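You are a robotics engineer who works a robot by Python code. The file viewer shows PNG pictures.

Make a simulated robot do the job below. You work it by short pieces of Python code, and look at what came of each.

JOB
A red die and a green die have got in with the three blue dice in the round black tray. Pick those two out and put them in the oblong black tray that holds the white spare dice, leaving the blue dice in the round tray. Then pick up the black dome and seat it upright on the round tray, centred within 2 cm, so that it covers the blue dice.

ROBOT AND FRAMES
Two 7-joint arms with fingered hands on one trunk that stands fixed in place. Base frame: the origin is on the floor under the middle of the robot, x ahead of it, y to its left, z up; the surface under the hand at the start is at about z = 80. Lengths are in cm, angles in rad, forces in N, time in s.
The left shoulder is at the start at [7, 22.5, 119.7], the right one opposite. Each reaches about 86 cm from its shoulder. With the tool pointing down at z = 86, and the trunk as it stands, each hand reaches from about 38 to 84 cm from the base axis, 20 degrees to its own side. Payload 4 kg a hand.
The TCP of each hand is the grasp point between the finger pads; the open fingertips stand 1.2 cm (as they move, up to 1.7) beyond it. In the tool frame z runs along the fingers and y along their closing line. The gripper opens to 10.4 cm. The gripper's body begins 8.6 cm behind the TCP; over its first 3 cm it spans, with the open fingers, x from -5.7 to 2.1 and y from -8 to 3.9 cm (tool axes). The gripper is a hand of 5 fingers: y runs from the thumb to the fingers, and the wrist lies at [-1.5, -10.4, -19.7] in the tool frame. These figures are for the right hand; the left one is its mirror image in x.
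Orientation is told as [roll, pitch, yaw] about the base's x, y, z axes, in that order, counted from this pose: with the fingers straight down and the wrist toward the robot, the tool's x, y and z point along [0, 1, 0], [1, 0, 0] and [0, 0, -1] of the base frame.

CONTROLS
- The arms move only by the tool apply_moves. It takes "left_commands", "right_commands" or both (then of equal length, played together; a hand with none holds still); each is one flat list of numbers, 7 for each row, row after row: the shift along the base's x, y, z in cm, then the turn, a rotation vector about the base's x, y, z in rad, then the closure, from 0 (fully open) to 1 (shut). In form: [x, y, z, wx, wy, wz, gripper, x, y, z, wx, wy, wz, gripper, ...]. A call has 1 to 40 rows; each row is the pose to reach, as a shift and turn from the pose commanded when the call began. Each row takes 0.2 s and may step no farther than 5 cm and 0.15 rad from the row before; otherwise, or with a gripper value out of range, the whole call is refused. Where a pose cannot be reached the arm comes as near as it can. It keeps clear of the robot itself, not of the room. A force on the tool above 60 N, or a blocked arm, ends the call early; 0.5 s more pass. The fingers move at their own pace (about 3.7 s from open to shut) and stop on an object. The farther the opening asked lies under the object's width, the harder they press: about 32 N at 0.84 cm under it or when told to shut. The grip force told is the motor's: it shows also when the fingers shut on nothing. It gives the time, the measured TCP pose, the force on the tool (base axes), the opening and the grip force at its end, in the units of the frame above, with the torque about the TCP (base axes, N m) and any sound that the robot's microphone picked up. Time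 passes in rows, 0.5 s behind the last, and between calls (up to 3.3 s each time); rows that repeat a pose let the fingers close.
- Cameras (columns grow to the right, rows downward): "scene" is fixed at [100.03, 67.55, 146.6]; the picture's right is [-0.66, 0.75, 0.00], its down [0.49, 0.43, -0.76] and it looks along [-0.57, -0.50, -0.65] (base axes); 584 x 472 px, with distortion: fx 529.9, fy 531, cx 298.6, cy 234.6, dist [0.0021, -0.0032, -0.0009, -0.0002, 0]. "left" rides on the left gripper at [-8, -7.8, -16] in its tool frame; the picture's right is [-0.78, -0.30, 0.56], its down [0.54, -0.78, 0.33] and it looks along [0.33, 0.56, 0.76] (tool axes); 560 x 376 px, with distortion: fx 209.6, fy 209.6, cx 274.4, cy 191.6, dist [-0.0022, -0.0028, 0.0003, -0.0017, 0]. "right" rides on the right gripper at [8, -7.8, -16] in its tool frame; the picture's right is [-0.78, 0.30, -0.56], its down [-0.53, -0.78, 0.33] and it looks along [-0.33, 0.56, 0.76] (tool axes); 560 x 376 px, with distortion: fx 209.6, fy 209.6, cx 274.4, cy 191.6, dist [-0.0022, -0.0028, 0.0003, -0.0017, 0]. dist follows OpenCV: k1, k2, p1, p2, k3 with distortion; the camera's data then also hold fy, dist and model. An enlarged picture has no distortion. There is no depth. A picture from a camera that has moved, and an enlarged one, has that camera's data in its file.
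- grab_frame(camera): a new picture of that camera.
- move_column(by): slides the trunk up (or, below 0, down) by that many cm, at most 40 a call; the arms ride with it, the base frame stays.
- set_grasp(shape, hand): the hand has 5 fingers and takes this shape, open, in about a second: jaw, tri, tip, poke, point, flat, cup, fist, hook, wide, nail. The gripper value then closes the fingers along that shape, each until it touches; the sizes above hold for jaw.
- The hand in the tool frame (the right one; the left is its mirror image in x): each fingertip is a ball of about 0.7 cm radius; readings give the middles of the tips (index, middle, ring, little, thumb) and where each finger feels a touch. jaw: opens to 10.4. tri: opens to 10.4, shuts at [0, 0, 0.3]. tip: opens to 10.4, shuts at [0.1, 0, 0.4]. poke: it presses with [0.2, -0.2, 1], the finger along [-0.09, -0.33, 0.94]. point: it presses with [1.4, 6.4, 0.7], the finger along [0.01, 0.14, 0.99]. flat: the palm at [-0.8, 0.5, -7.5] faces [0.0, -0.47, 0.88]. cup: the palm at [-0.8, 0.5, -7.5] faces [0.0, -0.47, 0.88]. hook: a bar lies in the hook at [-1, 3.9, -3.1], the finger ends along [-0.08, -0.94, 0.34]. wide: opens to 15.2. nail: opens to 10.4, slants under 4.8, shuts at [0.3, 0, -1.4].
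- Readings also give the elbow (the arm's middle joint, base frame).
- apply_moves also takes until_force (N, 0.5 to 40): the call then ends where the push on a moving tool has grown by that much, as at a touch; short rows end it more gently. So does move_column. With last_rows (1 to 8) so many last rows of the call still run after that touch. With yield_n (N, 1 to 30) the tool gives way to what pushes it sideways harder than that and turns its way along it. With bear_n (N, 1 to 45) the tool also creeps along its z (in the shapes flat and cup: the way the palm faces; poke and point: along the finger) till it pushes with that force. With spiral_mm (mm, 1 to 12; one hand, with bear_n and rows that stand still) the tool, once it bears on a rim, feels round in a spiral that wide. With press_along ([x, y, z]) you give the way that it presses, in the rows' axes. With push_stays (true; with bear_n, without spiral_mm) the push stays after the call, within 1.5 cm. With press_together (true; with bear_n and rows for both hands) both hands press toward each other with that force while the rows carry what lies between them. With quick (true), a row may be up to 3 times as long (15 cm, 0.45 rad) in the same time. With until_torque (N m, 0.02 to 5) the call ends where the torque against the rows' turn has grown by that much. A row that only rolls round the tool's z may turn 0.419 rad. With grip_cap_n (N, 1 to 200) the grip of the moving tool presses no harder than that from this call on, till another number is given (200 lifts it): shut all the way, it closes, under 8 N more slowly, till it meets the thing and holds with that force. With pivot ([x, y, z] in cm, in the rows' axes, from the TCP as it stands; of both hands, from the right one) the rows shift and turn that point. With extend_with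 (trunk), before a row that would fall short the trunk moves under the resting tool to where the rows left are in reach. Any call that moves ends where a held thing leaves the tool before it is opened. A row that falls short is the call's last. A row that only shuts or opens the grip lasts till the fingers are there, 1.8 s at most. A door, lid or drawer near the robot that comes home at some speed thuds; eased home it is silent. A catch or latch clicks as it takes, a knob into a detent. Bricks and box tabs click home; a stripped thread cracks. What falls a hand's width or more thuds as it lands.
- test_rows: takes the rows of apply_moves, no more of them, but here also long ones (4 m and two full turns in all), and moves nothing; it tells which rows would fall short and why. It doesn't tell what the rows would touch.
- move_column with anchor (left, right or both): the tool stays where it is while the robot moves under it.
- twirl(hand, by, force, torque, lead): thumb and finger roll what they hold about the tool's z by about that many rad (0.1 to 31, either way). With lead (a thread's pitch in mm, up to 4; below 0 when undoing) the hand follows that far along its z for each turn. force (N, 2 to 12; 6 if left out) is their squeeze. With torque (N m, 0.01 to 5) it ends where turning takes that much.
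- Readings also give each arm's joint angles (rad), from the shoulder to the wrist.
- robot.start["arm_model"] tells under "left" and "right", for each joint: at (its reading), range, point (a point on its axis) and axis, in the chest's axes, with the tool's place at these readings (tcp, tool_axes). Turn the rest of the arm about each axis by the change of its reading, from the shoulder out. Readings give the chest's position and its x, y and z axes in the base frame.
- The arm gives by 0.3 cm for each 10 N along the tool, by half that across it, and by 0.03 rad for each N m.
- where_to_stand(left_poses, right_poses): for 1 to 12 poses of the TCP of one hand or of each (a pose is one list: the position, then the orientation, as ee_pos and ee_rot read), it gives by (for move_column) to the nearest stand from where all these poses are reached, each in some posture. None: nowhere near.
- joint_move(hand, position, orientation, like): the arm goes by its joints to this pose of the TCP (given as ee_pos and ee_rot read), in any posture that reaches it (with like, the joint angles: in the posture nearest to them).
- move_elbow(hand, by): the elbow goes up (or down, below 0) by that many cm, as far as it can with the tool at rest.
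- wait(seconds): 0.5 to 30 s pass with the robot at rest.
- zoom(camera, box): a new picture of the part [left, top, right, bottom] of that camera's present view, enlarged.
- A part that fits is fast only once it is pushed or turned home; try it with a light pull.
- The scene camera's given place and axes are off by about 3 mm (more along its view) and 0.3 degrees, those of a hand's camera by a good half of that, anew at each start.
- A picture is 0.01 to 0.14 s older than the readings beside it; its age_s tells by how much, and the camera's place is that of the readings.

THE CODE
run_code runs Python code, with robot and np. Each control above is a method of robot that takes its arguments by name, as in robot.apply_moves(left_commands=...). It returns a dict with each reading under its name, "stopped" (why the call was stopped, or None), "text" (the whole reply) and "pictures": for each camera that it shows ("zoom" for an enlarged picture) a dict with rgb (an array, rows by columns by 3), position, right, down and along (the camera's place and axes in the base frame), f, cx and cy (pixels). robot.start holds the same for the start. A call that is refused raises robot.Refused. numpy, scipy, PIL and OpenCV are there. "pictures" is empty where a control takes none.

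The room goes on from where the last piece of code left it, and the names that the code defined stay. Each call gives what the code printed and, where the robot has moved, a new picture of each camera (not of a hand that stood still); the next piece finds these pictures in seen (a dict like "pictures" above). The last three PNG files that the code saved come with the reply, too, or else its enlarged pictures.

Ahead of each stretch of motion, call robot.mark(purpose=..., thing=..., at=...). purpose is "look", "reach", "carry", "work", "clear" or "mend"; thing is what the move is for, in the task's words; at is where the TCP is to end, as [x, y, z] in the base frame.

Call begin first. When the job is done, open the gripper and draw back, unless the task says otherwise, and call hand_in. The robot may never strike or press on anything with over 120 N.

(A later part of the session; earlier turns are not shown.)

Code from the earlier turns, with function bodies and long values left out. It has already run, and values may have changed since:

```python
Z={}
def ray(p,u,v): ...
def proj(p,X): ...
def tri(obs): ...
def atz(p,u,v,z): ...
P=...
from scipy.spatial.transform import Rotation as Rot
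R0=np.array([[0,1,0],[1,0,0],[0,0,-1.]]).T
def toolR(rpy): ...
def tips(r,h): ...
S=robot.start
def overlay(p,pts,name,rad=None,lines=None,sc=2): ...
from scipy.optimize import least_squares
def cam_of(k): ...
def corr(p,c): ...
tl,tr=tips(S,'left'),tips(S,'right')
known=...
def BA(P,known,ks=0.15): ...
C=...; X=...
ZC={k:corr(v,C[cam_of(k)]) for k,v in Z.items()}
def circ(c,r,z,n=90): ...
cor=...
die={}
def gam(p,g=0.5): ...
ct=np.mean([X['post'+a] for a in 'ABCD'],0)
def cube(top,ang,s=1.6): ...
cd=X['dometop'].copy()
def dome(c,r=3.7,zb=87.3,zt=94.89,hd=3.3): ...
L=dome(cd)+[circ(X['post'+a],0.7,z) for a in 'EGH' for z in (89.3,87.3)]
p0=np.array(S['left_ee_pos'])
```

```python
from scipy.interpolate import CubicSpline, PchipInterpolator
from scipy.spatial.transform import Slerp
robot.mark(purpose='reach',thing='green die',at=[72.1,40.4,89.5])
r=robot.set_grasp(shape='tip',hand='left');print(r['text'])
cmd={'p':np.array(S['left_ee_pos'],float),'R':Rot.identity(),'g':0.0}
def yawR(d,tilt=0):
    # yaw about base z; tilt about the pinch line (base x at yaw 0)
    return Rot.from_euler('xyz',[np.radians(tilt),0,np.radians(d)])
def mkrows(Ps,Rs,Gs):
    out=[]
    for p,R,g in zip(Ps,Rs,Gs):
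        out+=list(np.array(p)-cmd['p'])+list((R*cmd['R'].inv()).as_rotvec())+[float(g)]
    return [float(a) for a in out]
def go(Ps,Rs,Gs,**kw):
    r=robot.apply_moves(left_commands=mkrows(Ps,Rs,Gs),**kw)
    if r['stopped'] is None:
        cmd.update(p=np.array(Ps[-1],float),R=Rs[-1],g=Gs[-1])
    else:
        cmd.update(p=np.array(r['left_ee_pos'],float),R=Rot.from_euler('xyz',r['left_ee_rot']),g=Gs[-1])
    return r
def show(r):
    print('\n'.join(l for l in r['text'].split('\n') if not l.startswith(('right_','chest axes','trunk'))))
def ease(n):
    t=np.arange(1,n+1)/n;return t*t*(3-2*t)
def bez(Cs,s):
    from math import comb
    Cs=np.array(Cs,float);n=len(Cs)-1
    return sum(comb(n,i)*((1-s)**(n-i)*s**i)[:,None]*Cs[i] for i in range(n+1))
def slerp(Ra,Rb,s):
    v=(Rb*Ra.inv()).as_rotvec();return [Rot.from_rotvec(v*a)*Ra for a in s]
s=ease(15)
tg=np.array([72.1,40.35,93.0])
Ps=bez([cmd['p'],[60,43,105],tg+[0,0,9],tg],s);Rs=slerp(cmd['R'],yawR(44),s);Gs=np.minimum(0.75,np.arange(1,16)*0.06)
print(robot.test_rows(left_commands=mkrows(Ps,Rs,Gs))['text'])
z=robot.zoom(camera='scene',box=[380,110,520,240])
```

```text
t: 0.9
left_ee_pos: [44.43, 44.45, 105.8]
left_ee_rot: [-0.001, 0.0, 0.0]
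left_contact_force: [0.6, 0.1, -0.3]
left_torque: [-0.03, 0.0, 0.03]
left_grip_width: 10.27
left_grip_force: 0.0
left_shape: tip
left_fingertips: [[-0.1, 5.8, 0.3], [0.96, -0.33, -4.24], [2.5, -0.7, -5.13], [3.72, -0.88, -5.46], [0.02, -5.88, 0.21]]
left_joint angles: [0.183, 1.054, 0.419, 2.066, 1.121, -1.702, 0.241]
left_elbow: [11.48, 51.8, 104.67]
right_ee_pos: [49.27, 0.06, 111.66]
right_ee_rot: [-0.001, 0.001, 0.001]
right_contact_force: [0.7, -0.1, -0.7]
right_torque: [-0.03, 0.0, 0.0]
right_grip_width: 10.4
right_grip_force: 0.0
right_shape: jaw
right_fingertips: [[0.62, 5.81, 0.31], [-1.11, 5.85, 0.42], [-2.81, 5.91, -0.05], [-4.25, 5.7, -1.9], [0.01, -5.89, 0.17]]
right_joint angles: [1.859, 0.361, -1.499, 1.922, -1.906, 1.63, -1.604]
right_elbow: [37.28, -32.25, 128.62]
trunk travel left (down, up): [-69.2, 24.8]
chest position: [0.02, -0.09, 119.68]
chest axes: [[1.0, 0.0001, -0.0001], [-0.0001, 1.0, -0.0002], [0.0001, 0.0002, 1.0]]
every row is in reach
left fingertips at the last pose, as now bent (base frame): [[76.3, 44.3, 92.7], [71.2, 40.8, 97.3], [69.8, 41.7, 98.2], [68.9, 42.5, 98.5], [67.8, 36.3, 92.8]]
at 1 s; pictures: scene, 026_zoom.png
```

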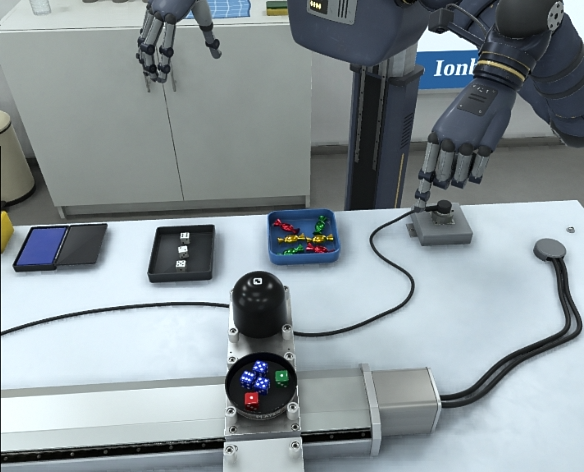

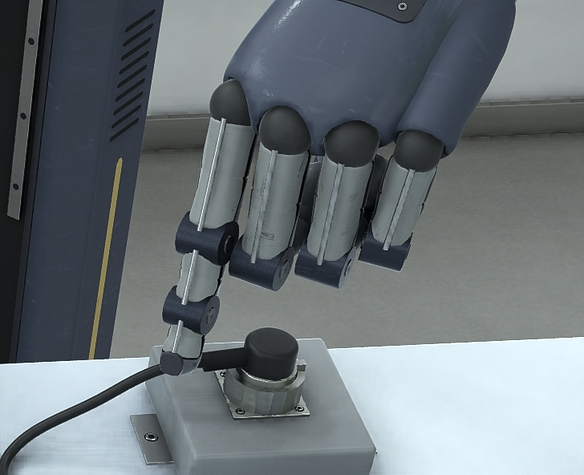

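```python
r=go(Ps,Rs,Gs);show(r);R1=r
Z['s_1']=robot.zoom(camera='scene',box=[225,310,335,420])['pictures']['zoom']
pl=robot.grab_frame(camera='left')['pictures']['left']
print(proj(pl,X['green']),proj(pl,tips(r,'left')))
Z['l_1']=robot.zoom(camera='left',box=[225,170,355,270])['pictures']['zoom']
def dlines():
    L=[circ(ct,4.3,89.47)]
    for k in die:L+=cube(X[k],die[k])
    return L
for k,n in (('s_1','a.png'),('l_1','b.png')):
    overlay(gam(corr(Z[k],C[cam_of(k)]),0.7),tips(r,'left')[[0,4]],n,0.7,dlines())
```

```text
t: 4.4
left_ee_pos: [72.12, 40.5, 93.04]
left_ee_rot: [0.0, 0.002, 0.767]
left_contact_force: [-0.3, 0.2, 0.4]
left_torque: [-0.01, -0.01, -0.01]
left_grip_width: 2.41
left_grip_force: 0.0
left_shape: tip
left_fingertips: [[-0.06, 1.79, 0.26], [0.79, -0.43, -4.76], [2.39, -0.74, -5.63], [3.6, -0.76, -6.26], [0.0, -1.89, 0.29]]
left_joint angles: [1.026, 0.476, -0.52, 0.995, 0.222, -1.426, 0.859]
left_elbow: [33.44, 36.9, 105.7]
left joints allow a turn about the tool's z of: [1.396, -0.698]
chest position: [0.03, -0.1, 119.68]
[[296.87 237.34]] [[275.23 214.58]
 [237.52 228.62]
 [214.24 240.49]
 [196.09 247.06]
 [287.46 250.42]]
at 4 s; pictures: scene, left, a.png, b.png
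```

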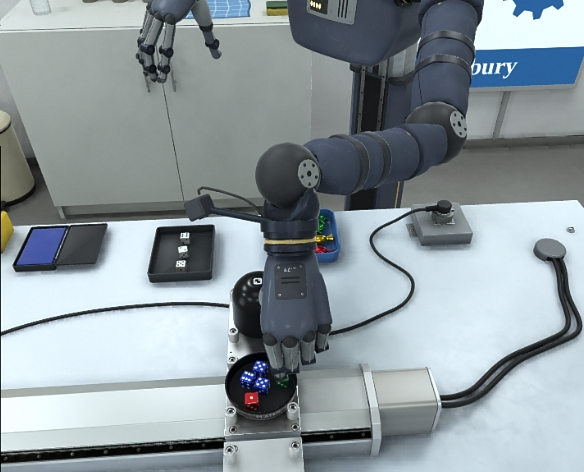

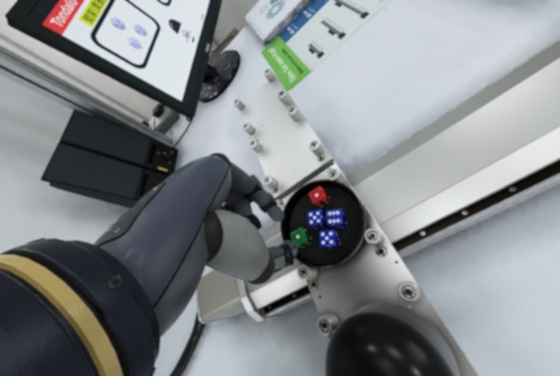

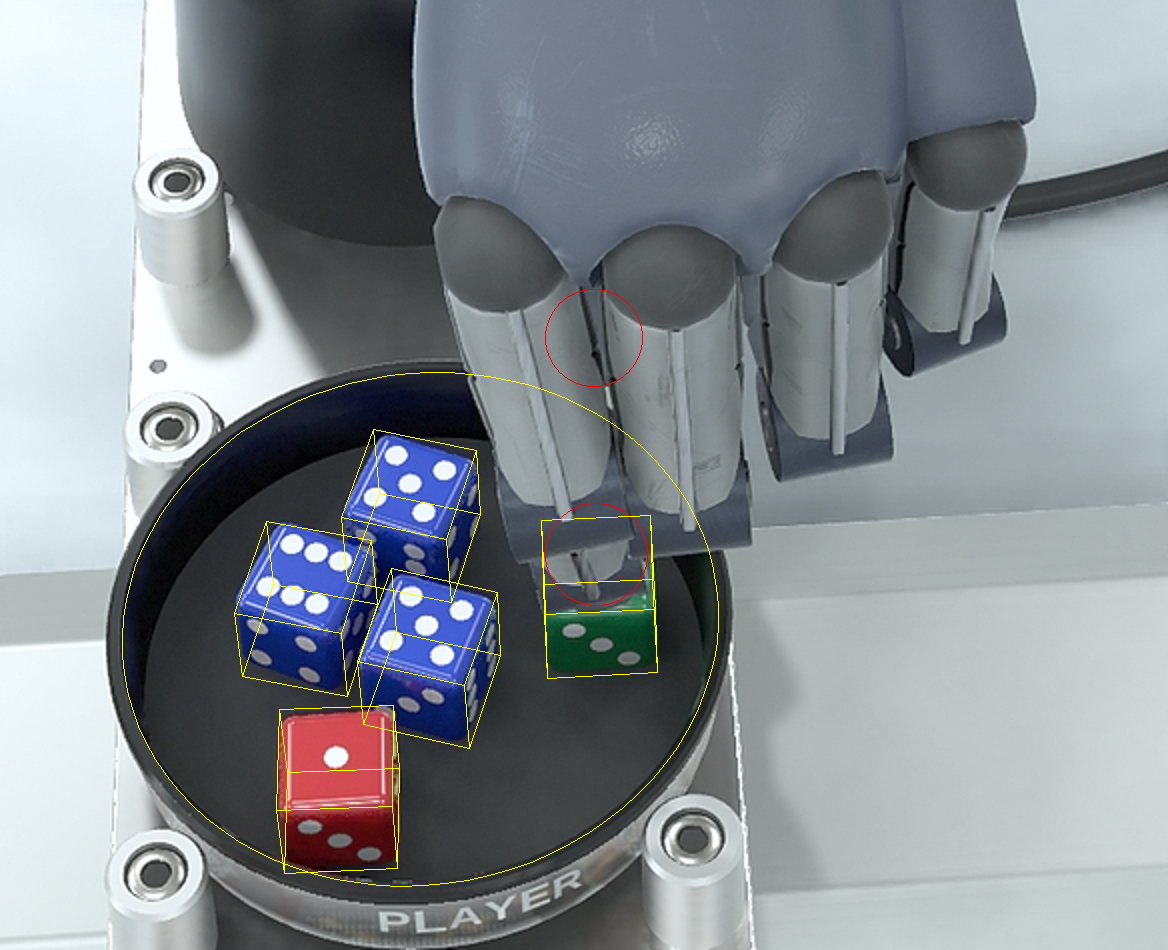

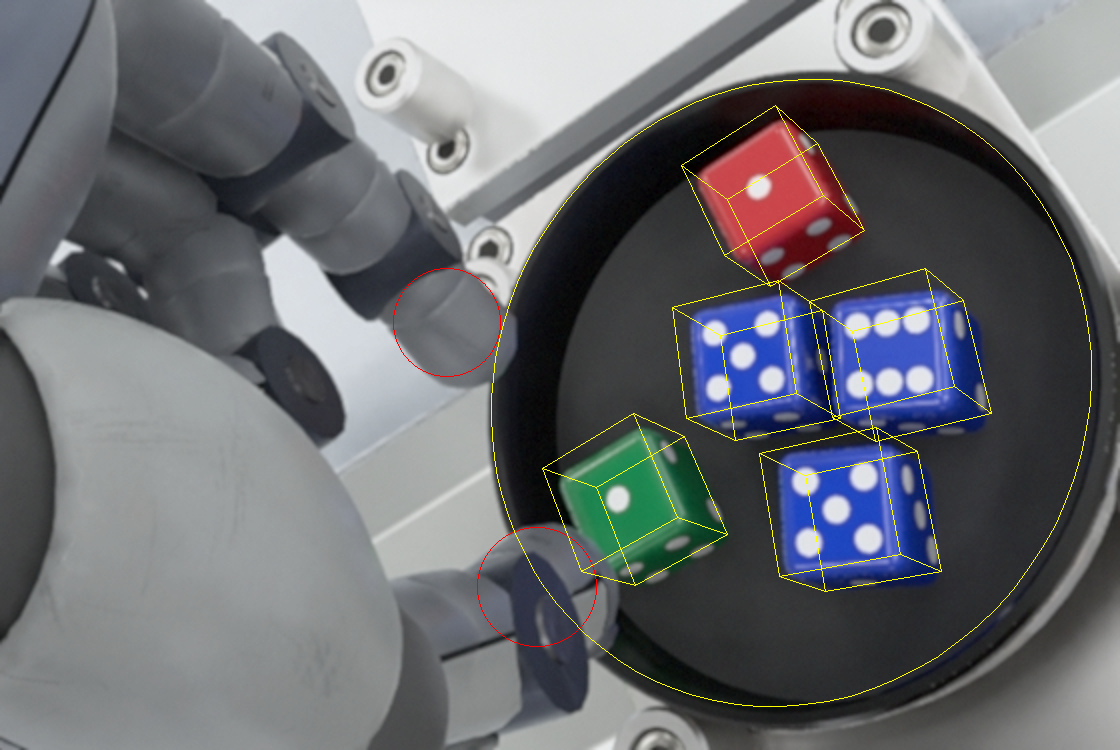

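```python
add={'red':(758,187),'green':(617.5,498),'b5a':(836,510),'b5b':(742.5,356),'b6':(888.5,352.5),'postC':(882,30)}
P2={k:list(v) for k,v in P.items()}
for k,(u,v) in add.items(): P2[k].append(('l_1',(u-0.5)/2,(v-0.5)/2))
for kn,ks in (([],1),(known,0.15),(known,0.35)):
    C,X,o,sd=BA(P2,kn,ks)
    print(C*[1,1,1,57.3,57.3,57.3],o.cost,sd)
    for k in ('red','green','dometop','w2'): print(k,X[k])
g=robot.grab_frame(camera='left');print(g['text'],g['pictures']['left']['position'],R1['pictures']['left']['position'] if R1['pictures'] else None,Z['l_1']['position'])
print((Z['l_1']['position']-R1['left_ee_pos'])@toolR(R1['left_ee_rot']),(Z['l_tray']['position']-S['left_ee_pos'])@toolR(S['left_ee_rot']))
pr=robot.grab_frame(camera='right')['pictures']['right'];print(proj(pr,tips(R1,'left')))
Z['r_1']=robot.zoom(camera='right',box=[10,0,110,67])['pictures']['zoom']
overlay(gam(corr(Z['r_1'],C[2]),0.7),tips(R1,'left')[[0,4]],'a.png',0.7,dlines())
overlay(gam(corr(Z['l_1'],C[1]),0.7),tips(R1,'left')[[0,4]],'b.png',0.7,dlines())
```

```text
[[-0.11  0.14  0.41 -0.26 -0.1  -0.06]
 [ 0.1  -0.   -0.17 -0.05  0.09 -0.03]
 [-0.02 -0.05 -0.16 -0.02 -0.06  0.02]] 13.836005492953252 [0.08 0.09 0.19]
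red [76.91 39.57 89.66]
green [72.19 40.21 89.67]
dometop [65.83 30.15 94.75]
w2 [60.31  4.77 81.69]
[[-0.03  0.14  0.07 -0.15  0.03  0.17]
 [-0.03  0.05 -0.22 -0.1   0.16  0.12]
 [-0.1  -0.06 -0.41 -0.17 -0.03  0.05]] 20.193771651645953 [0.06 0.06 0.11]
red [76.8  39.63 89.68]
green [72.07 40.28 89.7 ]
dometop [65.67 30.23 94.84]
w2 [60.06  4.83 81.89]
[[-0.06  0.13  0.24 -0.19 -0.03  0.08]
 [ 0.01  0.02 -0.22 -0.06  0.13  0.05]
 [-0.06 -0.06 -0.31 -0.09 -0.04  0.05]] 17.015252783780998 [0.07 0.08 0.15]
red [76.85 39.6  89.72]
green [72.12 40.24 89.73]
dometop [65.74 30.19 94.84]
w2 [60.17  4.81 81.86]
taken [ 72.13  29.42 108.98] None [ 72.13  29.42 108.98]
[ -7.98  -7.71 -15.92] [ -7.84  -7.57 -15.88]
[[ 45.34  -4.87]
 [ 28.35 -33.82]
 [  7.5  -46.42]
 [-10.19 -58.08]
 [ 48.18  13.43]]
at 4 s; pictures: a.png, b.png
```

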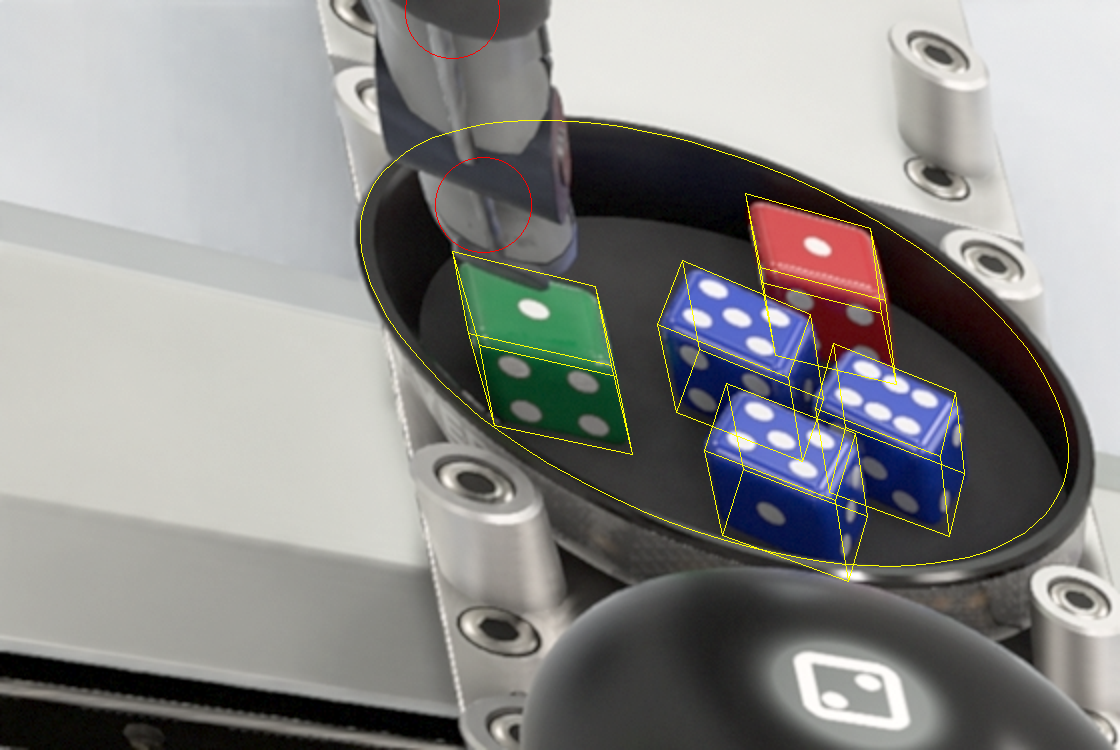

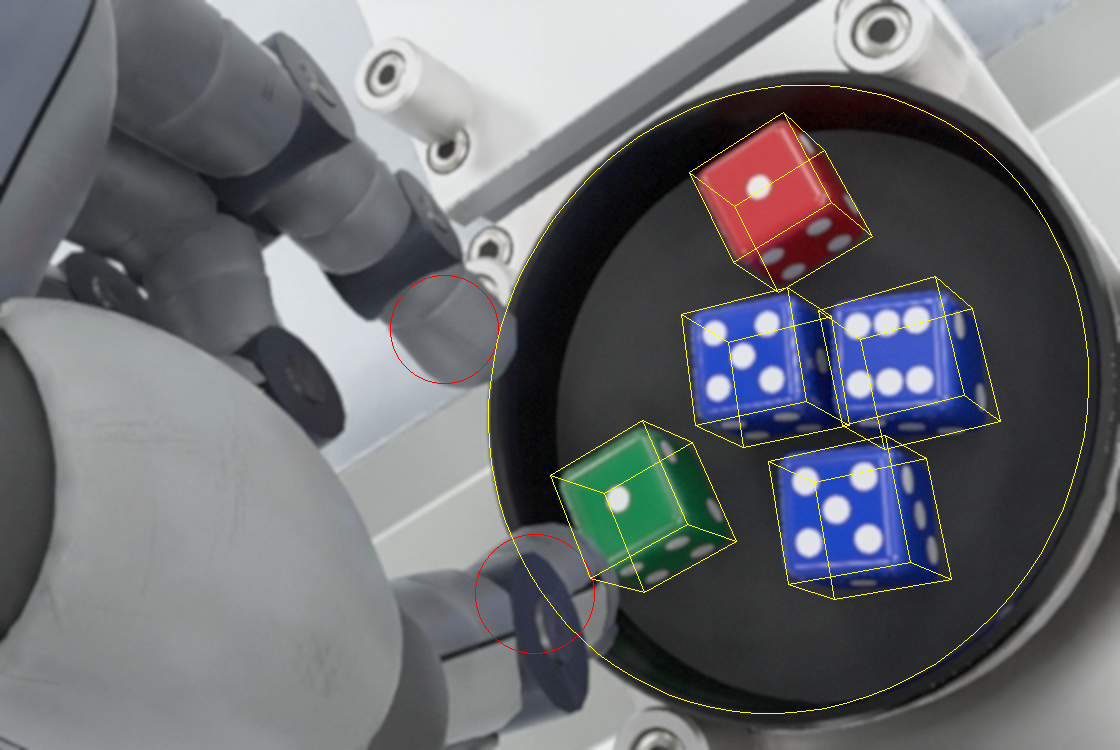

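```python
ct=np.mean([X['post'+a] for a in 'ABCD'],0);print(ct)
tg=np.array([72.24,40.27,89.4]);s=ease(7)
Ps=bez([cmd['p'],tg+[0,0,2],tg],s)
r=go(Ps,[cmd['R']]*7,[0.78]*7,until_force=4);show(r)
if r['stopped'] is None:
    r=go([tg]*2,[cmd['R']]*2,[1,1],grip_cap_n=10);show(r)
Z['l_2']=robot.zoom(camera='left',box=[225,170,355,270])['pictures']['zoom']
Z['r_2']=robot.zoom(camera='right',box=[20,0,120,67])['pictures']['zoom']
```

```text
[74.28 38.75 89.24]
t: 6.4
left_ee_pos: [72.21, 40.2, 89.56]
left_ee_rot: [0.0, 0.002, 0.767]
left_contact_force: [-1.3, -0.5, -0.9]
left_torque: [-0.02, 0.01, 0.04]
left_grip_width: 2.46
left_grip_force: 0.0
left_shape: tip
left_fingertips: [[-0.03, 1.94, 0.46], [0.92, -0.31, -4.69], [2.49, -0.62, -5.51], [3.6, -0.76, -6.26], [0.01, -1.97, 0.34]]
left_joint angles: [0.99, 0.456, -0.524, 0.941, 0.202, -1.349, 0.88]
left_elbow: [33.08, 36.04, 104.6]
left joints allow a turn about the tool's z of: [1.396, -0.698]
chest position: [0.03, -0.1, 119.68]
t: 8.1
left_ee_pos: [72.22, 40.22, 89.53]
left_ee_rot: [0.0, 0.002, 0.767]
left_contact_force: [1.1, 0.0, 0.3]
left_mean force: [-0.03, 0.15, 0.17]
left_torque: [-0.01, 0.03, 0.0]
left_grip_width: 1.22
left_grip_force: 10.2
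left_shape: tip
left_fingertips: [[-0.1, 1.15, 0.36], [0.94, -0.22, -5.42], [2.33, -0.69, -6.18], [3.6, -0.71, -6.87], [0.02, -1.32, 0.44]]
left_touch: [[-0.08, 0.85, 0.42], -, -, -, [0.07, -0.81, 0.33]]
left_joint angles: [0.99, 0.456, -0.524, 0.941, 0.202, -1.347, 0.88]
left_elbow: [33.08, 36.04, 104.6]
left joints allow a turn about the tool's z of: [1.396, -0.698]
chest position: [0.03, -0.1, 119.68]
at 8 s; pictures: scene, left, 038_zoom.png, 039_zoom.png
```

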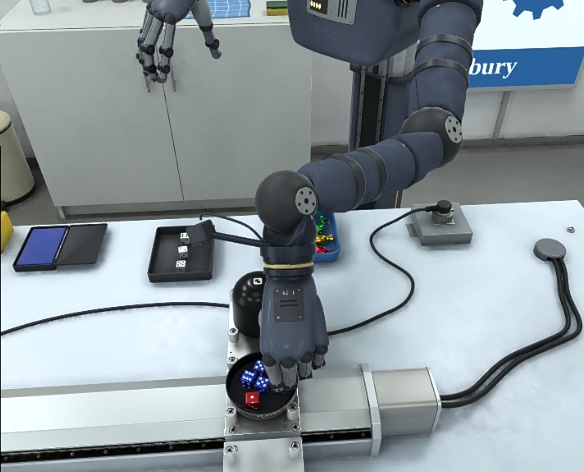

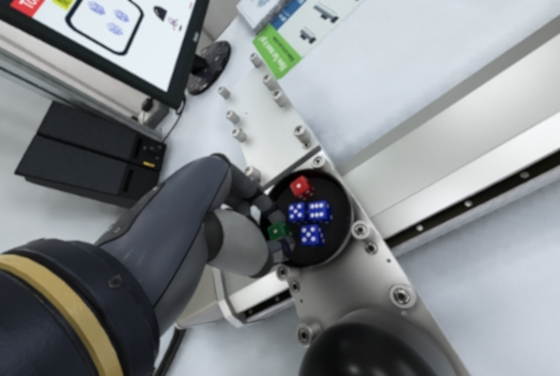

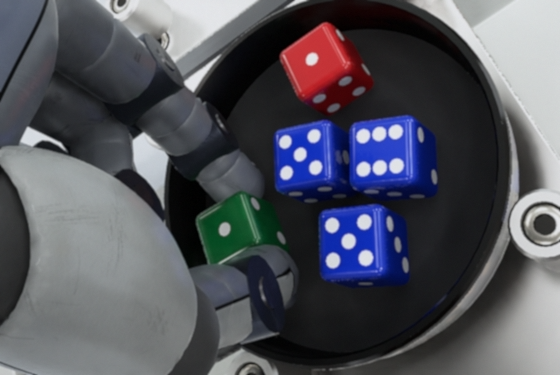

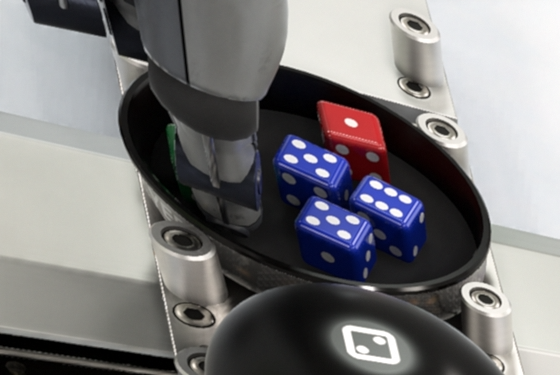

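```python
ZC={k:corr(v,C[cam_of(k)]) for k,v in Z.items()}
U=np.array([-1,1,0])/2**.5;V=np.array([1,1,0])/2**.5
co=np.mean([X['oc%d'%i] for i in (1,2,3,4)],0);print(co,[( round((X[k]-co)@U,2),round((X[k]-co)@V,2)) for k in ('oc1','oc2','oc3','oc4','w5','w2','w6')])
L=cube(X['w5'],40,1.6)+cube(X['w2'],52,1.6)+cube(X['w6'],42,1.6)
def rect(c,a,b,z): 
    c=np.array([c[0],c[1],z]);return [c+a*U+b*V,c+a*U-b*V,c-a*U-b*V,c-a*U+b*V,c+a*U+b*V]
L+=[rect(co,5.1,6.0,80.27),rect(co,5.2,6.1,82.0)]
overlay(gam(ZC['s_obl']),[],'a.png',lines=L);overlay(gam(ZC['r_obl']),[],'b.png',lines=L)
def spl(W,n,e=True):
    W=np.array(W,float);d=np.r_[0,np.cumsum(np.linalg.norm(np.diff(W,axis=0),axis=1))]
    f=PchipInterpolator(d,W);s=ease(n) if e else np.arange(1,n+1)/n
    return f(s*d[-1]),s
rt=tips(S,'right');rpts=np.vstack([rt,rt+[0,0,5],[[46,0,120],[41.6,8,127.8],[39,-1.4,131]]])
def clear(Ps,Rs):
    out=[]
    for p,R in zip(Ps,Rs):
        M=R.as_matrix()@R0
        body=[([-8,-7.8,-16],3),([1.5,-10.4,-19.7],5),([1.5,-3,-10],5),([-4,-9,-20],2)]
        dr=min(np.linalg.norm(rpts-(p+M@b),axis=1).min()-rr-1 for b,rr in body)
        dd=[]
        for b,rr in body+[([0,0,.6],1.2),([0,-2,0],1),([0,2,0],1),([4.5,2,-5],1.5),([2,3,-3.5],1.2),([0,-4,-5],2)]:
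            q=p+M@np.array(b);c=X['dometop'].copy();c[2]=min(q[2],91.3);dd.append(np.linalg.norm(q-c)-3.9-rr)
        out.append((dr,min(dd)))
    return np.array(out)
gp=co+2.95*U+2.4*V;gp[2]=82.4;print(gp)
Ps,s=spl([cmd['p'],cmd['p']+[0,0,4.5],[71.5,36,98.5],[69,27,98],[65,18.5,91],[61,11.5,85.8],gp+[0.1,0.3,2],gp],24)
Rs=slerp(cmd['R'],yawR(20),np.clip((s-0.06)/0.5,0,1));Gs=[1]*len(Ps)
print(np.c_[Ps,clear(Ps,Rs)])
print(robot.test_rows(left_commands=mkrows(Ps,Rs,Gs))['text'])
```

```text
[60.14  4.78 82.  ] [(np.float64(-5.47), np.float64(-6.43)), (np.float64(5.4), np.float64(-6.25)), (np.float64(5.41), np.float64(6.38)), (np.float64(-5.34), np.float64(6.3)), (np.float64(0.01), np.float64(3.85)), (np.float64(0.0), np.float64(0.04)), (np.float64(0.03), np.float64(-3.77))]
[59.75  8.56 82.4 ]
[[72.24 40.27 89.66 28.61  2.91]
 [72.24 40.27 90.41 28.58  3.22]
 [72.24 40.27 91.55 28.55  3.79]
 [72.24 40.27 92.97 28.66  4.64]
 [72.22 40.17 94.56 28.82  5.6 ]
 [72.04 39.04 96.54 27.62  5.47]
 [71.7  37.04 98.21 25.58  5.03]
 [71.26 34.91 98.49 23.33  4.02]
 [70.62 32.3  98.4  20.59  2.95]
 [69.8  29.42 98.22 17.58  2.45]
 [68.92 26.78 97.97 14.77  2.55]
 [68.01 24.52 96.93 12.17  2.82]
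 [67.03 22.43 95.02  9.72  3.36]
 [66.02 20.45 92.84  7.77  2.76]
 [64.99 18.47 90.98  6.26  2.87]
 [63.91 16.56 89.46  5.21  4.  ]
 [62.82 14.77 88.06  4.84  5.57]
 [61.83 13.08 86.83  4.18  7.32]
 [61.01 11.51 85.81  3.93  9.05]
 [60.24  9.81 85.1   3.93 10.91]
 [59.85  8.86 84.39  4.45 11.93]
 [59.78  8.64 83.45  5.32 12.17]
 [59.75  8.57 82.68  6.04 12.24]
 [59.75  8.56 82.4   6.25 12.24]]
every row is in reach
left fingertips at the last pose, as now bent (base frame): [[60.9, 8.9, 82.0], [59.1, 9.3, 87.8], [58.3, 10.6, 88.6], [57.8, 11.7, 89.2], [58.5, 8.1, 82.1]]
at 8 s; pictures: scene, a.png, b.png
```

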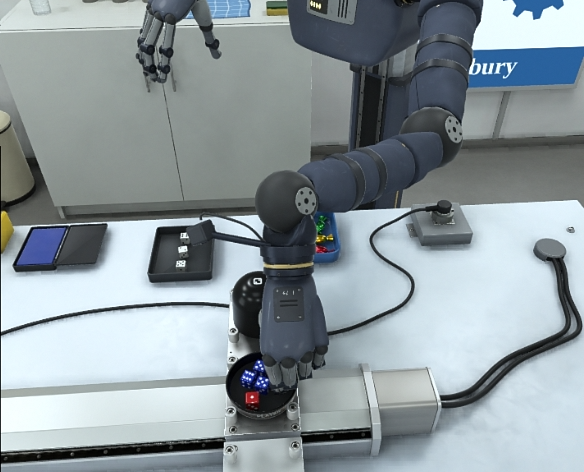

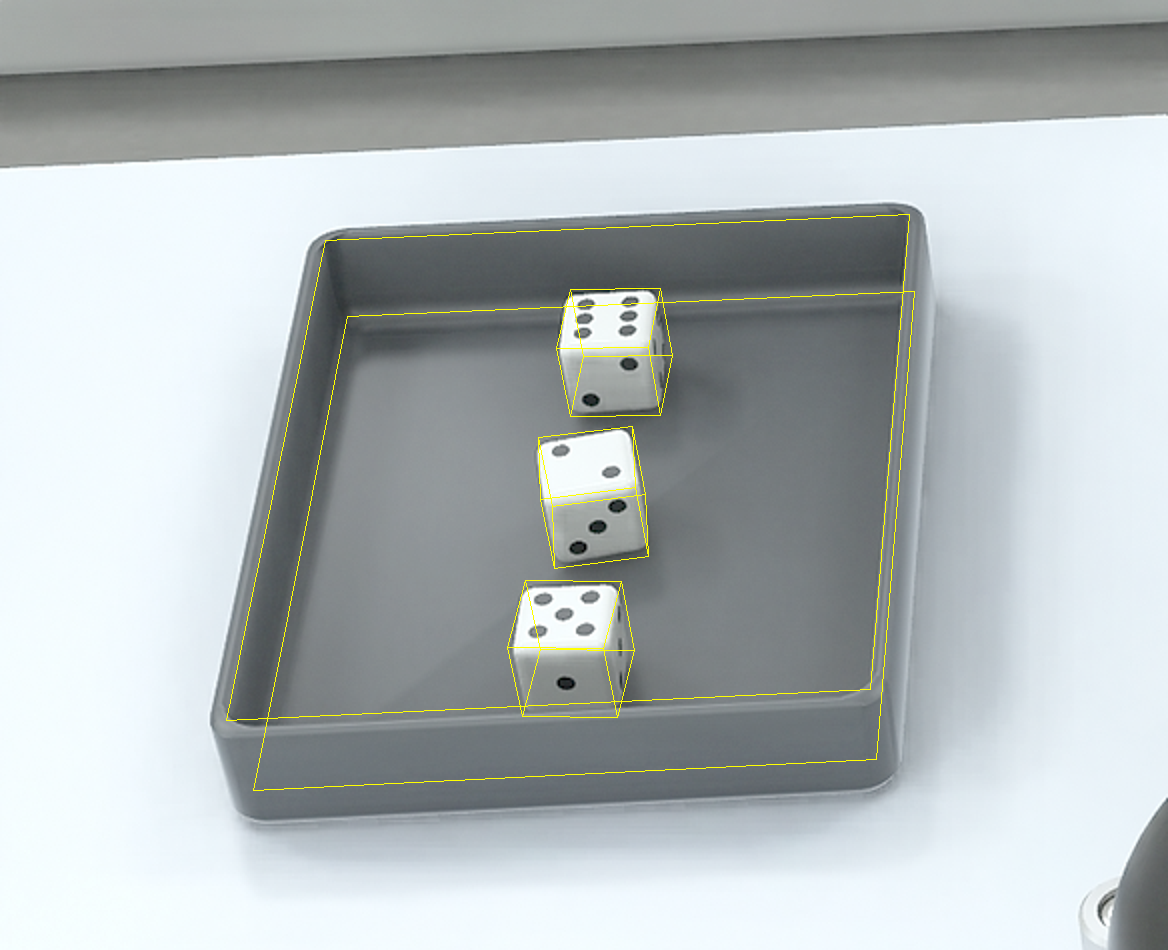

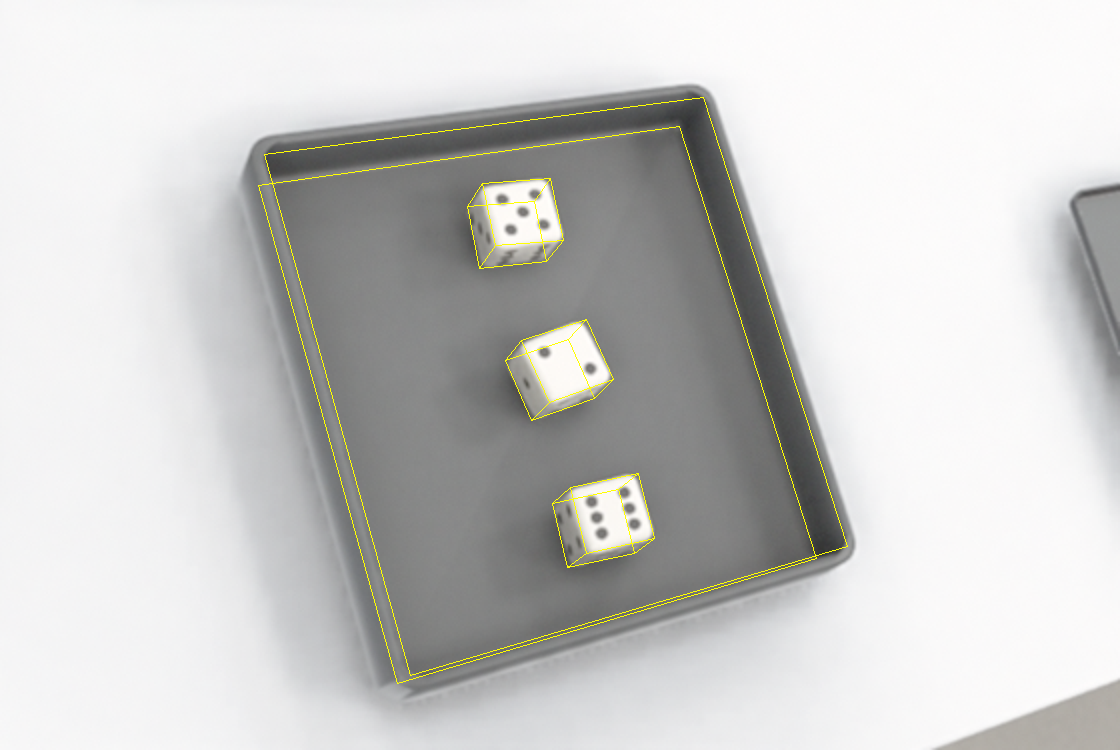

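```python
robot.mark(purpose='carry',thing='green die',at=[float(gp[0]),float(gp[1]),81.6])
r=go(Ps,Rs,Gs);show(r)
if r['stopped'] is None and r['left_grip_width']>0.9:
    Ps=[np.r_[gp[:2],z] for z in (82.05,81.8,81.6,81.45,81.35)]
    r=go(Ps,[cmd['R']]*5,[1]*5,until_force=2);show(r)
Z['l_3']=robot.zoom(camera='left',box=[225,170,355,270])['pictures']['zoom']
Z['s_3']=robot.zoom(camera='scene',box=[140,205,245,295])['pictures']['zoom']
```

```text
t: 13.4
left_ee_pos: [59.74, 8.74, 82.44]
left_ee_rot: [-0.001, 0.005, 0.351]
left_contact_force: [-0.1, -0.7, 0.3]
left_torque: [-0.04, -0.04, 0.0]
left_grip_width: 1.22
left_grip_force: 10.0
left_shape: tip
left_fingertips: [[-0.1, 1.15, 0.36], [0.76, -0.18, -5.92], [2.41, -0.35, -6.61], [3.72, -0.58, -6.96], [-0.13, -1.33, 0.25]]
left_touch: [[-0.19, 0.75, 0.42], -, -, -, [-0.05, -0.77, 0.25]]
left_joint angles: [0.668, 0.213, -0.819, 1.548, 0.047, -1.58, 1.093]
left_elbow: [28.11, 27.98, 94.98]
left joints allow a turn about the tool's z of: [2.618, -1.222]
chest position: [0.03, -0.1, 119.65]
t: 14.9
left_ee_pos: [59.61, 8.63, 81.71]
left_ee_rot: [-0.003, 0.004, 0.351]
left_contact_force: [0.0, 0.3, 1.3]
left_torque: [-0.01, -0.05, 0.0]
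left_grip_width: 1.25
left_grip_force: 10.0
left_shape: tip
left_fingertips: [[-0.1, 1.15, 0.36], [0.76, -0.18, -5.92], [2.41, -0.35, -6.61], [3.72, -0.58, -6.96], [-0.13, -1.33, 0.25]]
left_touch: [[-0.12, 0.78, 0.41], -, -, -, [-0.02, -0.76, 0.31]]
left_joint angles: [0.66, 0.211, -0.822, 1.534, 0.038, -1.56, 1.096]
left_elbow: [28.14, 28.16, 94.49]
left joints allow a turn about the tool's z of: [2.618, -1.222]
chest position: [0.01, -0.11, 119.65]
stopped in row 5 (left hand): the force on the tool changed by as much as was asked; the commanded pose now lies on the row's line, as far along as the tool got
at 15 s; pictures: scene, left, 045_zoom.png, 046_zoom.png
```

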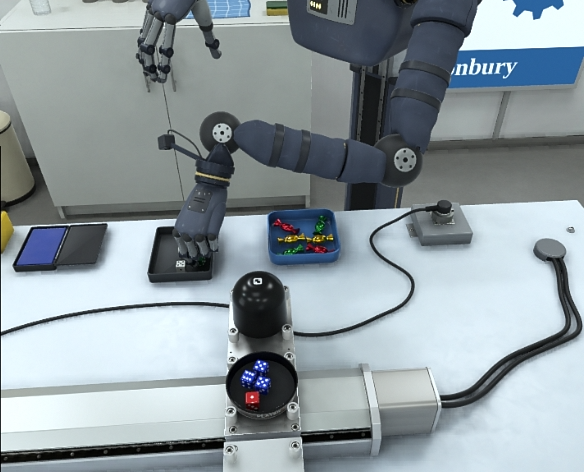

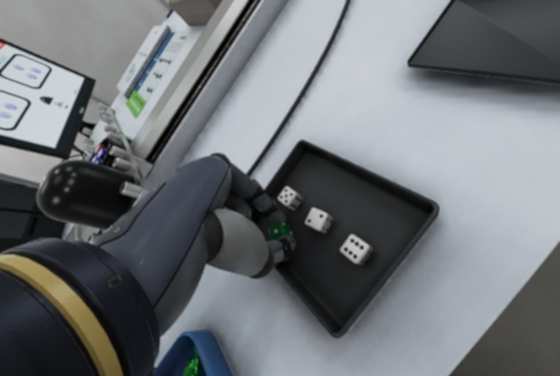

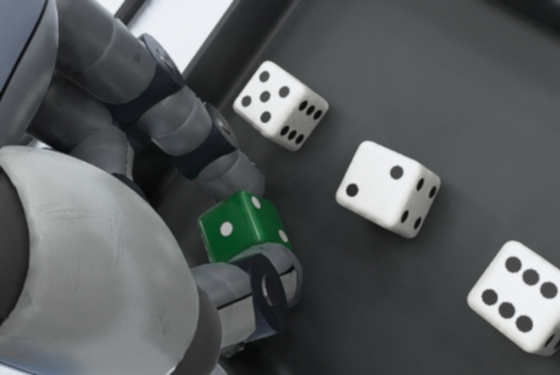

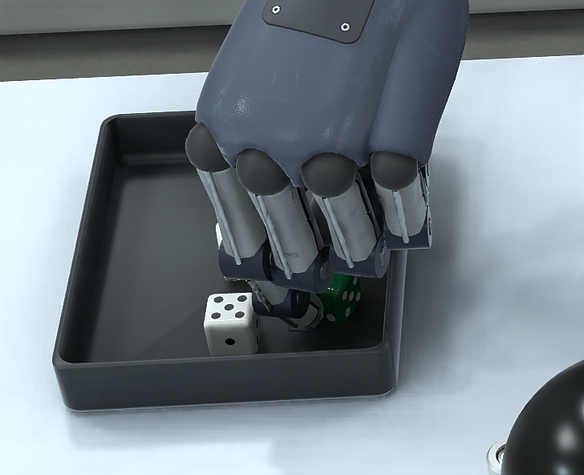

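```python
R3=r
cmd.update(p=np.r_[gp[:2],81.65],R=yawR(20))
Z['s_4']=robot.zoom(camera='scene',box=[210,335,315,435])['pictures']['zoom']
Z['r_4']=robot.zoom(camera='right',box=[30,0,130,70])['pictures']['zoom']
for k,n in (('s_4','a.png'),):
    overlay(gam(corr(Z[k],C[cam_of(k)]),0.6),[],n,0.7,dlines()+[circ(ct,4.1,88.12)])
print([(k,round(float((X[k]-ct)@U),2),round(float((X[k]-ct)@V),2)) for k in die])
M=toolR(R1['left_ee_rot']);q=corr(Z['l_1'],C[1]);tcp=Z['l_1']['position']-M@np.array([-7.84,-7.57,-15.88])
for nm,u,v,x in [('iDIP',432,212,-1.0),('iPIP',312,85,-1.5),('tDIP',552,625,-0.85),('itip',467,337,0),('ttip',565,585,0)]:
    o,d=ray(q,u/2,v/2);o=(o-tcp)@M;d=d@M;print(nm,o+d*(x-o[0])/d[0])
pr=robot.grab_frame(camera='right')['pictures']['right'];uv=proj(pr,np.array(r['left_ee_pos']))[0];print(uv)
Z['r_3']=robot.zoom(camera='right',box=[int(uv[0]-45),int(uv[1]-35),int(uv[0]+45),int(uv[1]+25)])['pictures']['zoom']
overlay(gam(corr(Z['r_3'],C[2]),0.7),tips(r,'left')[[0,4]],'b.png',0.7)
for yaw in (-35,-46,-55):
  for tilt in (15,20,25,30,35):
    t=robot.test_rows(left_commands=mkrows([cmd['p']+[0,6,8],X['red']+[0,0,6],X['red']+[0,0,-0.3]],[cmd['R']]+[yawR(yaw,tilt)]*2,[1]*3))
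    print(yaw,tilt,(yawR(yaw,tilt).as_matrix()@R0)[:,2],t['text'].split('\n')[0][:200])
```

```text
[('red', -1.22, 2.41), ('green', 2.58, -0.47), ('b5a', -0.12, -2.09), ('b5b', 0.1, 0.37), ('b6', -1.67, -0.62)]
iDIP [-1.    2.59 -1.13]
iPIP [-1.5   2.9  -3.99]
tDIP [-0.85 -2.81 -1.55]
itip [0.   1.88 0.7 ]
ttip [ 0.   -1.63  0.9 ]
[177.42 196.45]
-35 15 [ 0.15  0.21 -0.97] every row is in reach
-35 20 [ 0.2   0.28 -0.94] every row is in reach
-35 25 [ 0.24  0.35 -0.91] every row is in reach
-35 30 [ 0.29  0.41 -0.87] every row is in reach
-35 35 [ 0.33  0.47 -0.82] every row is in reach
-46 15 [ 0.19  0.18 -0.97] left hand would fall short: row 3 (row 3: the arm is stretched; short by 3.9 cm and 0.0 rad; the last pose is in reach with the trunk moved by -5.0 cm; with extend_with the robot looks for a place fro
-46 20 [ 0.25  0.24 -0.94] every row is in reach
-46 25 [ 0.3   0.29 -0.91] every row is in reach
-46 30 [ 0.36  0.35 -0.87] every row is in reach
-46 35 [ 0.41  0.4  -0.82] every row is in reach
-55 15 [ 0.21  0.15 -0.97] left hand would fall short: row 2, 3 (row 2: the arm is stretched; short by 1.2 cm and 0.052 rad; no clear posture reaches the last pose from here; it does with the tool turned by [0.297, -0.436, 0.0]
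-55 20 [ 0.28  0.2  -0.94] left hand would fall short: row 3 (row 3: the arm is stretched; short by 2.1 cm and 0.0 rad; the last pose is in reach with the trunk moved by -5.0 cm; with extend_with the robot looks for a place fro
-55 25 [ 0.35  0.24 -0.91] every row is in reach
-55 30 [ 0.41  0.29 -0.87] every row is in reach
-55 35 [ 0.47  0.33 -0.82] every row is in reach
at 15 s; pictures: scene, a.png, b.png
```

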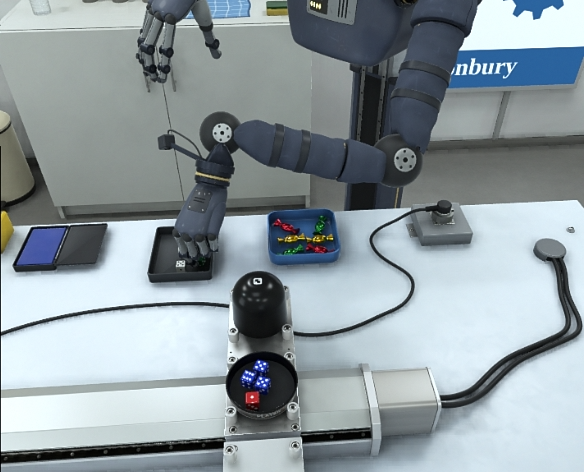

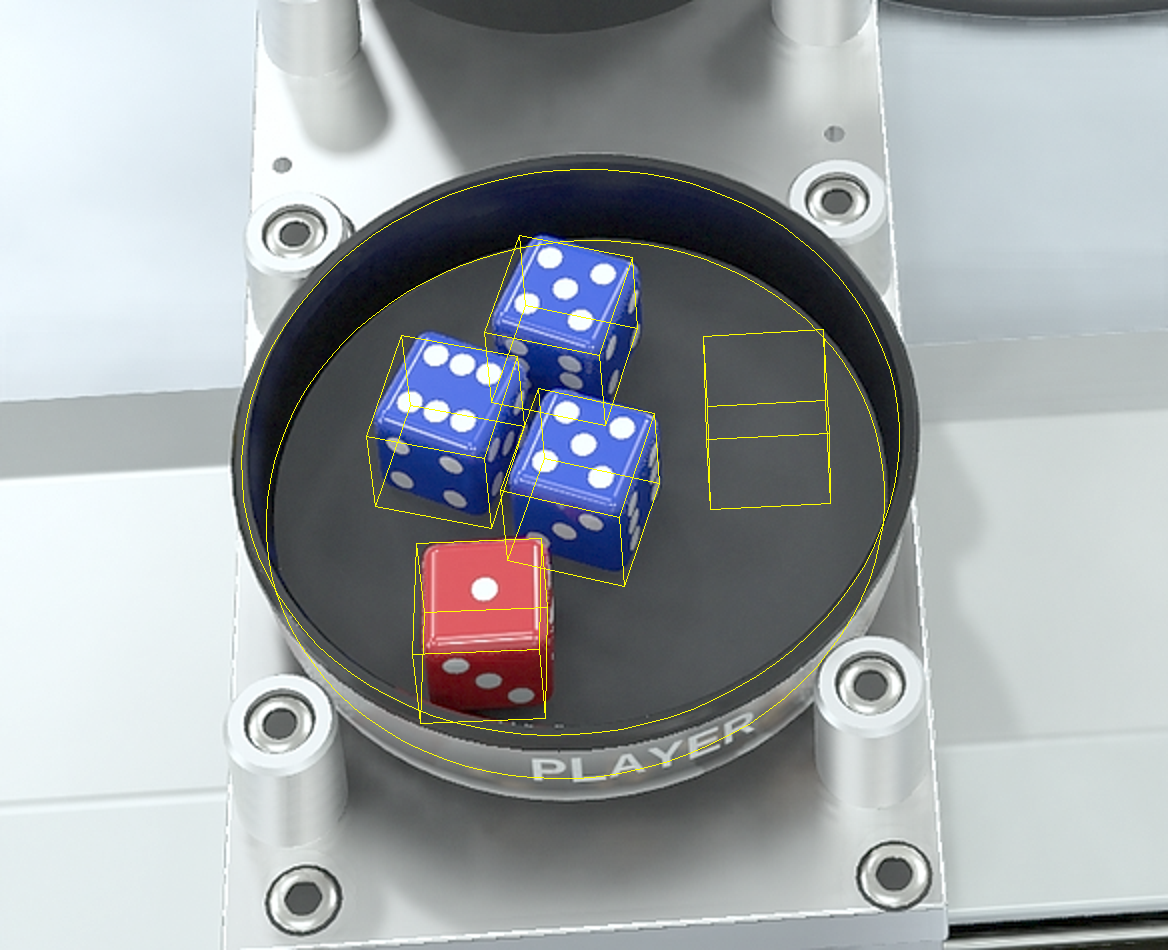

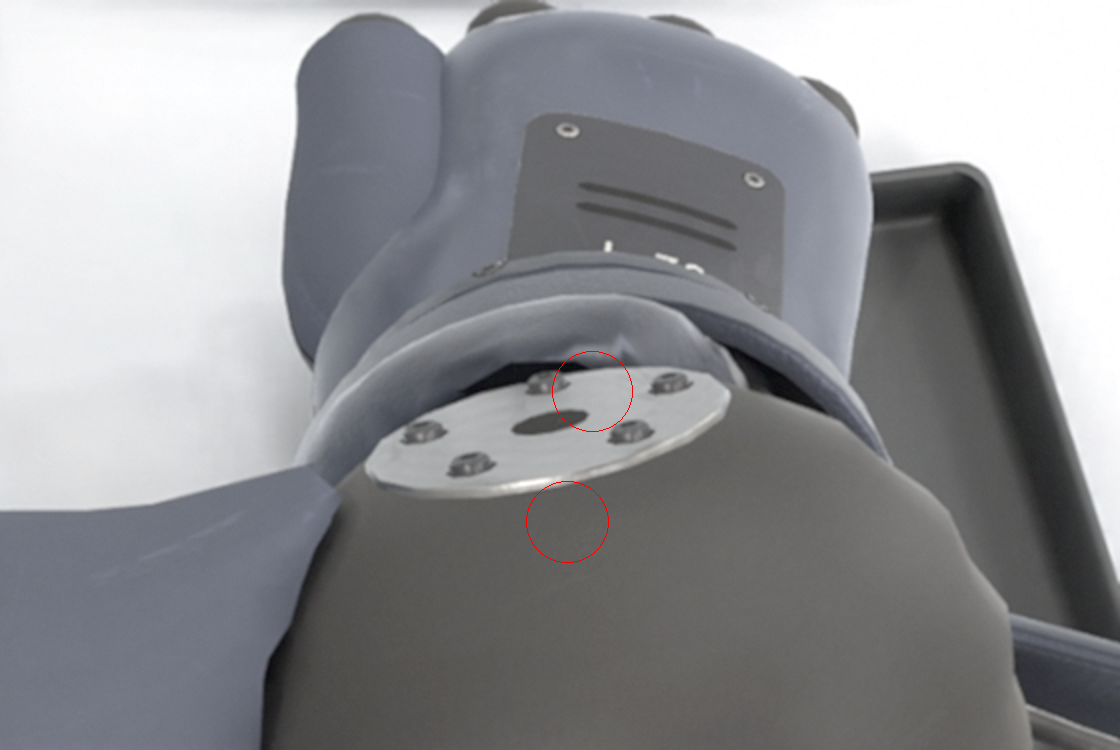

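```python
sh=atz(corr(Z['s_4'],C[0]),241.7,294.2,X['red'][2])-atz(ZC['s_tray'],238.5,297.5,X['red'][2]);print(sh)
ct0=ct.copy();ct=ct0+sh
for k in ('red','b5a','b5b','b6'):X[k]=X[k]+sh
die.pop('green')
rp=ct-1.02*U+2.18*V;rp[2]=89.5;RR=yawR(-51,26);print(rp)
p=cmd['p']
Ps,s=spl([p,p+[0,0,2.8],[61.5,12,86.5],[66.5,18.5,92.5],[71.5,27,99],[75.5,36,98.5],rp+[-0.1,-0.3,5.5],rp+[0,0,2.2]],23)
Rs=slerp(cmd['R'],RR,np.clip((s-0.06)/0.8,0,1));Gs=[0.79]*len(Ps)
print(np.c_[Ps,clear(Ps,Rs),[0]+[(a*b.inv()).magnitude() for a,b in zip(Rs[1:],Rs)]])
print(robot.test_rows(left_commands=mkrows(Ps,Rs,Gs))['text'])
```

```text
[-0.12 -0.01  0.  ]
[76.42 39.57 89.5 ]
[[59.75  8.56 81.96  6.58 12.24  0.  ]
 [59.75  8.56 82.82  5.91 12.24  0.  ]
 [59.75  8.56 84.    4.8  12.24  0.  ]
 [59.9   8.89 85.01  4.05 11.92  0.03]
 [60.77 10.66 85.85  3.97 10.05  0.07]
 [61.85 12.55 86.92  4.35  8.11  0.08]
 [63.06 14.19 88.34  4.8   6.73  0.09]
 [64.44 15.85 89.99  4.69  5.89  0.09]
 [65.88 17.64 91.74  5.31  5.73  0.1 ]
 [67.25 19.63 93.56  6.79  5.53  0.1 ]
 [68.57 21.73 95.76  8.87  4.16  0.11]
 [69.85 23.92 97.77 11.58  3.8   0.11]
 [71.1  26.23 98.92 14.71  3.94  0.11]
 [72.39 28.76 98.98 18.16  4.17  0.1 ]
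 [73.71 31.51 98.88 21.91  5.3   0.1 ]
 [74.82 34.09 98.71 25.48  6.95  0.09]
 [75.55 36.17 98.47 28.51  8.38  0.09]
 [76.03 38.03 97.18 31.    9.13  0.05]
 [76.29 39.16 95.41 32.35  8.91  0.  ]
 [76.37 39.42 93.99 32.85  8.02  0.  ]
 [76.41 39.54 92.79 33.19  7.24  0.  ]
 [76.42 39.57 91.99 33.4   6.72  0.  ]
 [76.42 39.57 91.7  33.47  6.54  0.  ]]
every row is in reach
left fingertips at the last pose, as now bent (base frame): [[77.2, 38.7, 91.3], [74.8, 38.6, 97.4], [75.6, 39.5, 98.8], [76.2, 40.2, 99.6], [75.6, 40.6, 91.4]]
at 15 s; pictures: scene
```

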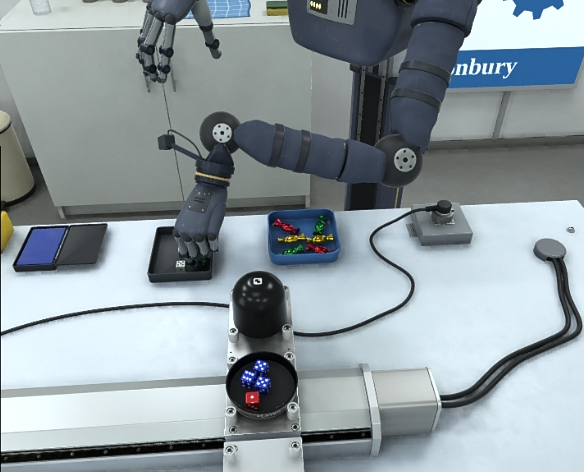

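```python
robot.mark(purpose='clear',thing='green die',at=[float(a) for a in cmd['p']])
r=go([cmd['p']],[cmd['R']],[0.79]);show(r)
if r['left_grip_width']>1.7 and r['left_grip_force']<1:
    robot.mark(purpose='reach',thing='red die',at=[float(a) for a in rp])
    r=go(Ps,Rs,Gs);show(r);R5=r
    Z['s_5']=robot.zoom(camera='scene',box=[210,345,310,435])['pictures']['zoom']
    Z['l_5']=robot.zoom(camera='left',box=[235,180,355,270])['pictures']['zoom']
    Z['r_5']=robot.zoom(camera='right',box=[35,0,125,60])['pictures']['zoom']
    for k,n in (('s_5','a.png'),('l_5','b.png'),('r_5','c.png')):
        overlay(gam(corr(Z[k],C[cam_of(k)]),0.7),tips(r,'left')[[0,4]],n,0.7,dlines())
```

```text
t: 16.2
left_ee_pos: [59.63, 8.63, 81.67]
left_ee_rot: [-0.003, 0.005, 0.351]
left_contact_force: [1.3, -0.1, -0.1]
left_mean force: [-0.1, 0.0, 0.56]
left_torque: [-0.02, 0.04, 0.01]
left_grip_width: 2.06
left_grip_force: 0.2
left_shape: tip
left_fingertips: [[-0.04, 1.79, 0.42], [0.78, -0.28, -5.54], [2.5, -0.61, -6.18], [3.7, -0.72, -6.74], [-0.11, -1.83, 0.38]]
left_joint angles: [0.66, 0.211, -0.822, 1.534, 0.038, -1.56, 1.096]
left_elbow: [28.14, 28.16, 94.49]
left joints allow a turn about the tool's z of: [2.618, -1.222]
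chest position: [0.03, -0.11, 119.65]
t: 21.2
left_ee_pos: [76.39, 39.7, 91.77]
left_ee_rot: [0.455, 0.004, -0.889]
left_contact_force: [0.3, 0.0, 0.8]
left_torque: [0.02, -0.03, -0.01]
left_grip_width: 2.18
left_grip_force: 0.1
left_shape: tip
left_fingertips: [[-0.04, 1.79, 0.42], [0.85, -0.29, -4.84], [2.53, -0.7, -5.46], [3.61, -0.77, -6.17], [0.0, -1.92, 0.39]]
left_joint angles: [1.117, 0.559, -0.625, 0.696, 1.171, -0.984, -1.23]
left_elbow: [33.4, 38.84, 108.64]
left joints allow a turn about the tool's z of: [0.175, -2.443]
chest position: [0.03, -0.1, 119.67]
at 21 s; pictures: scene, left, a.png, b.png, c.png
```

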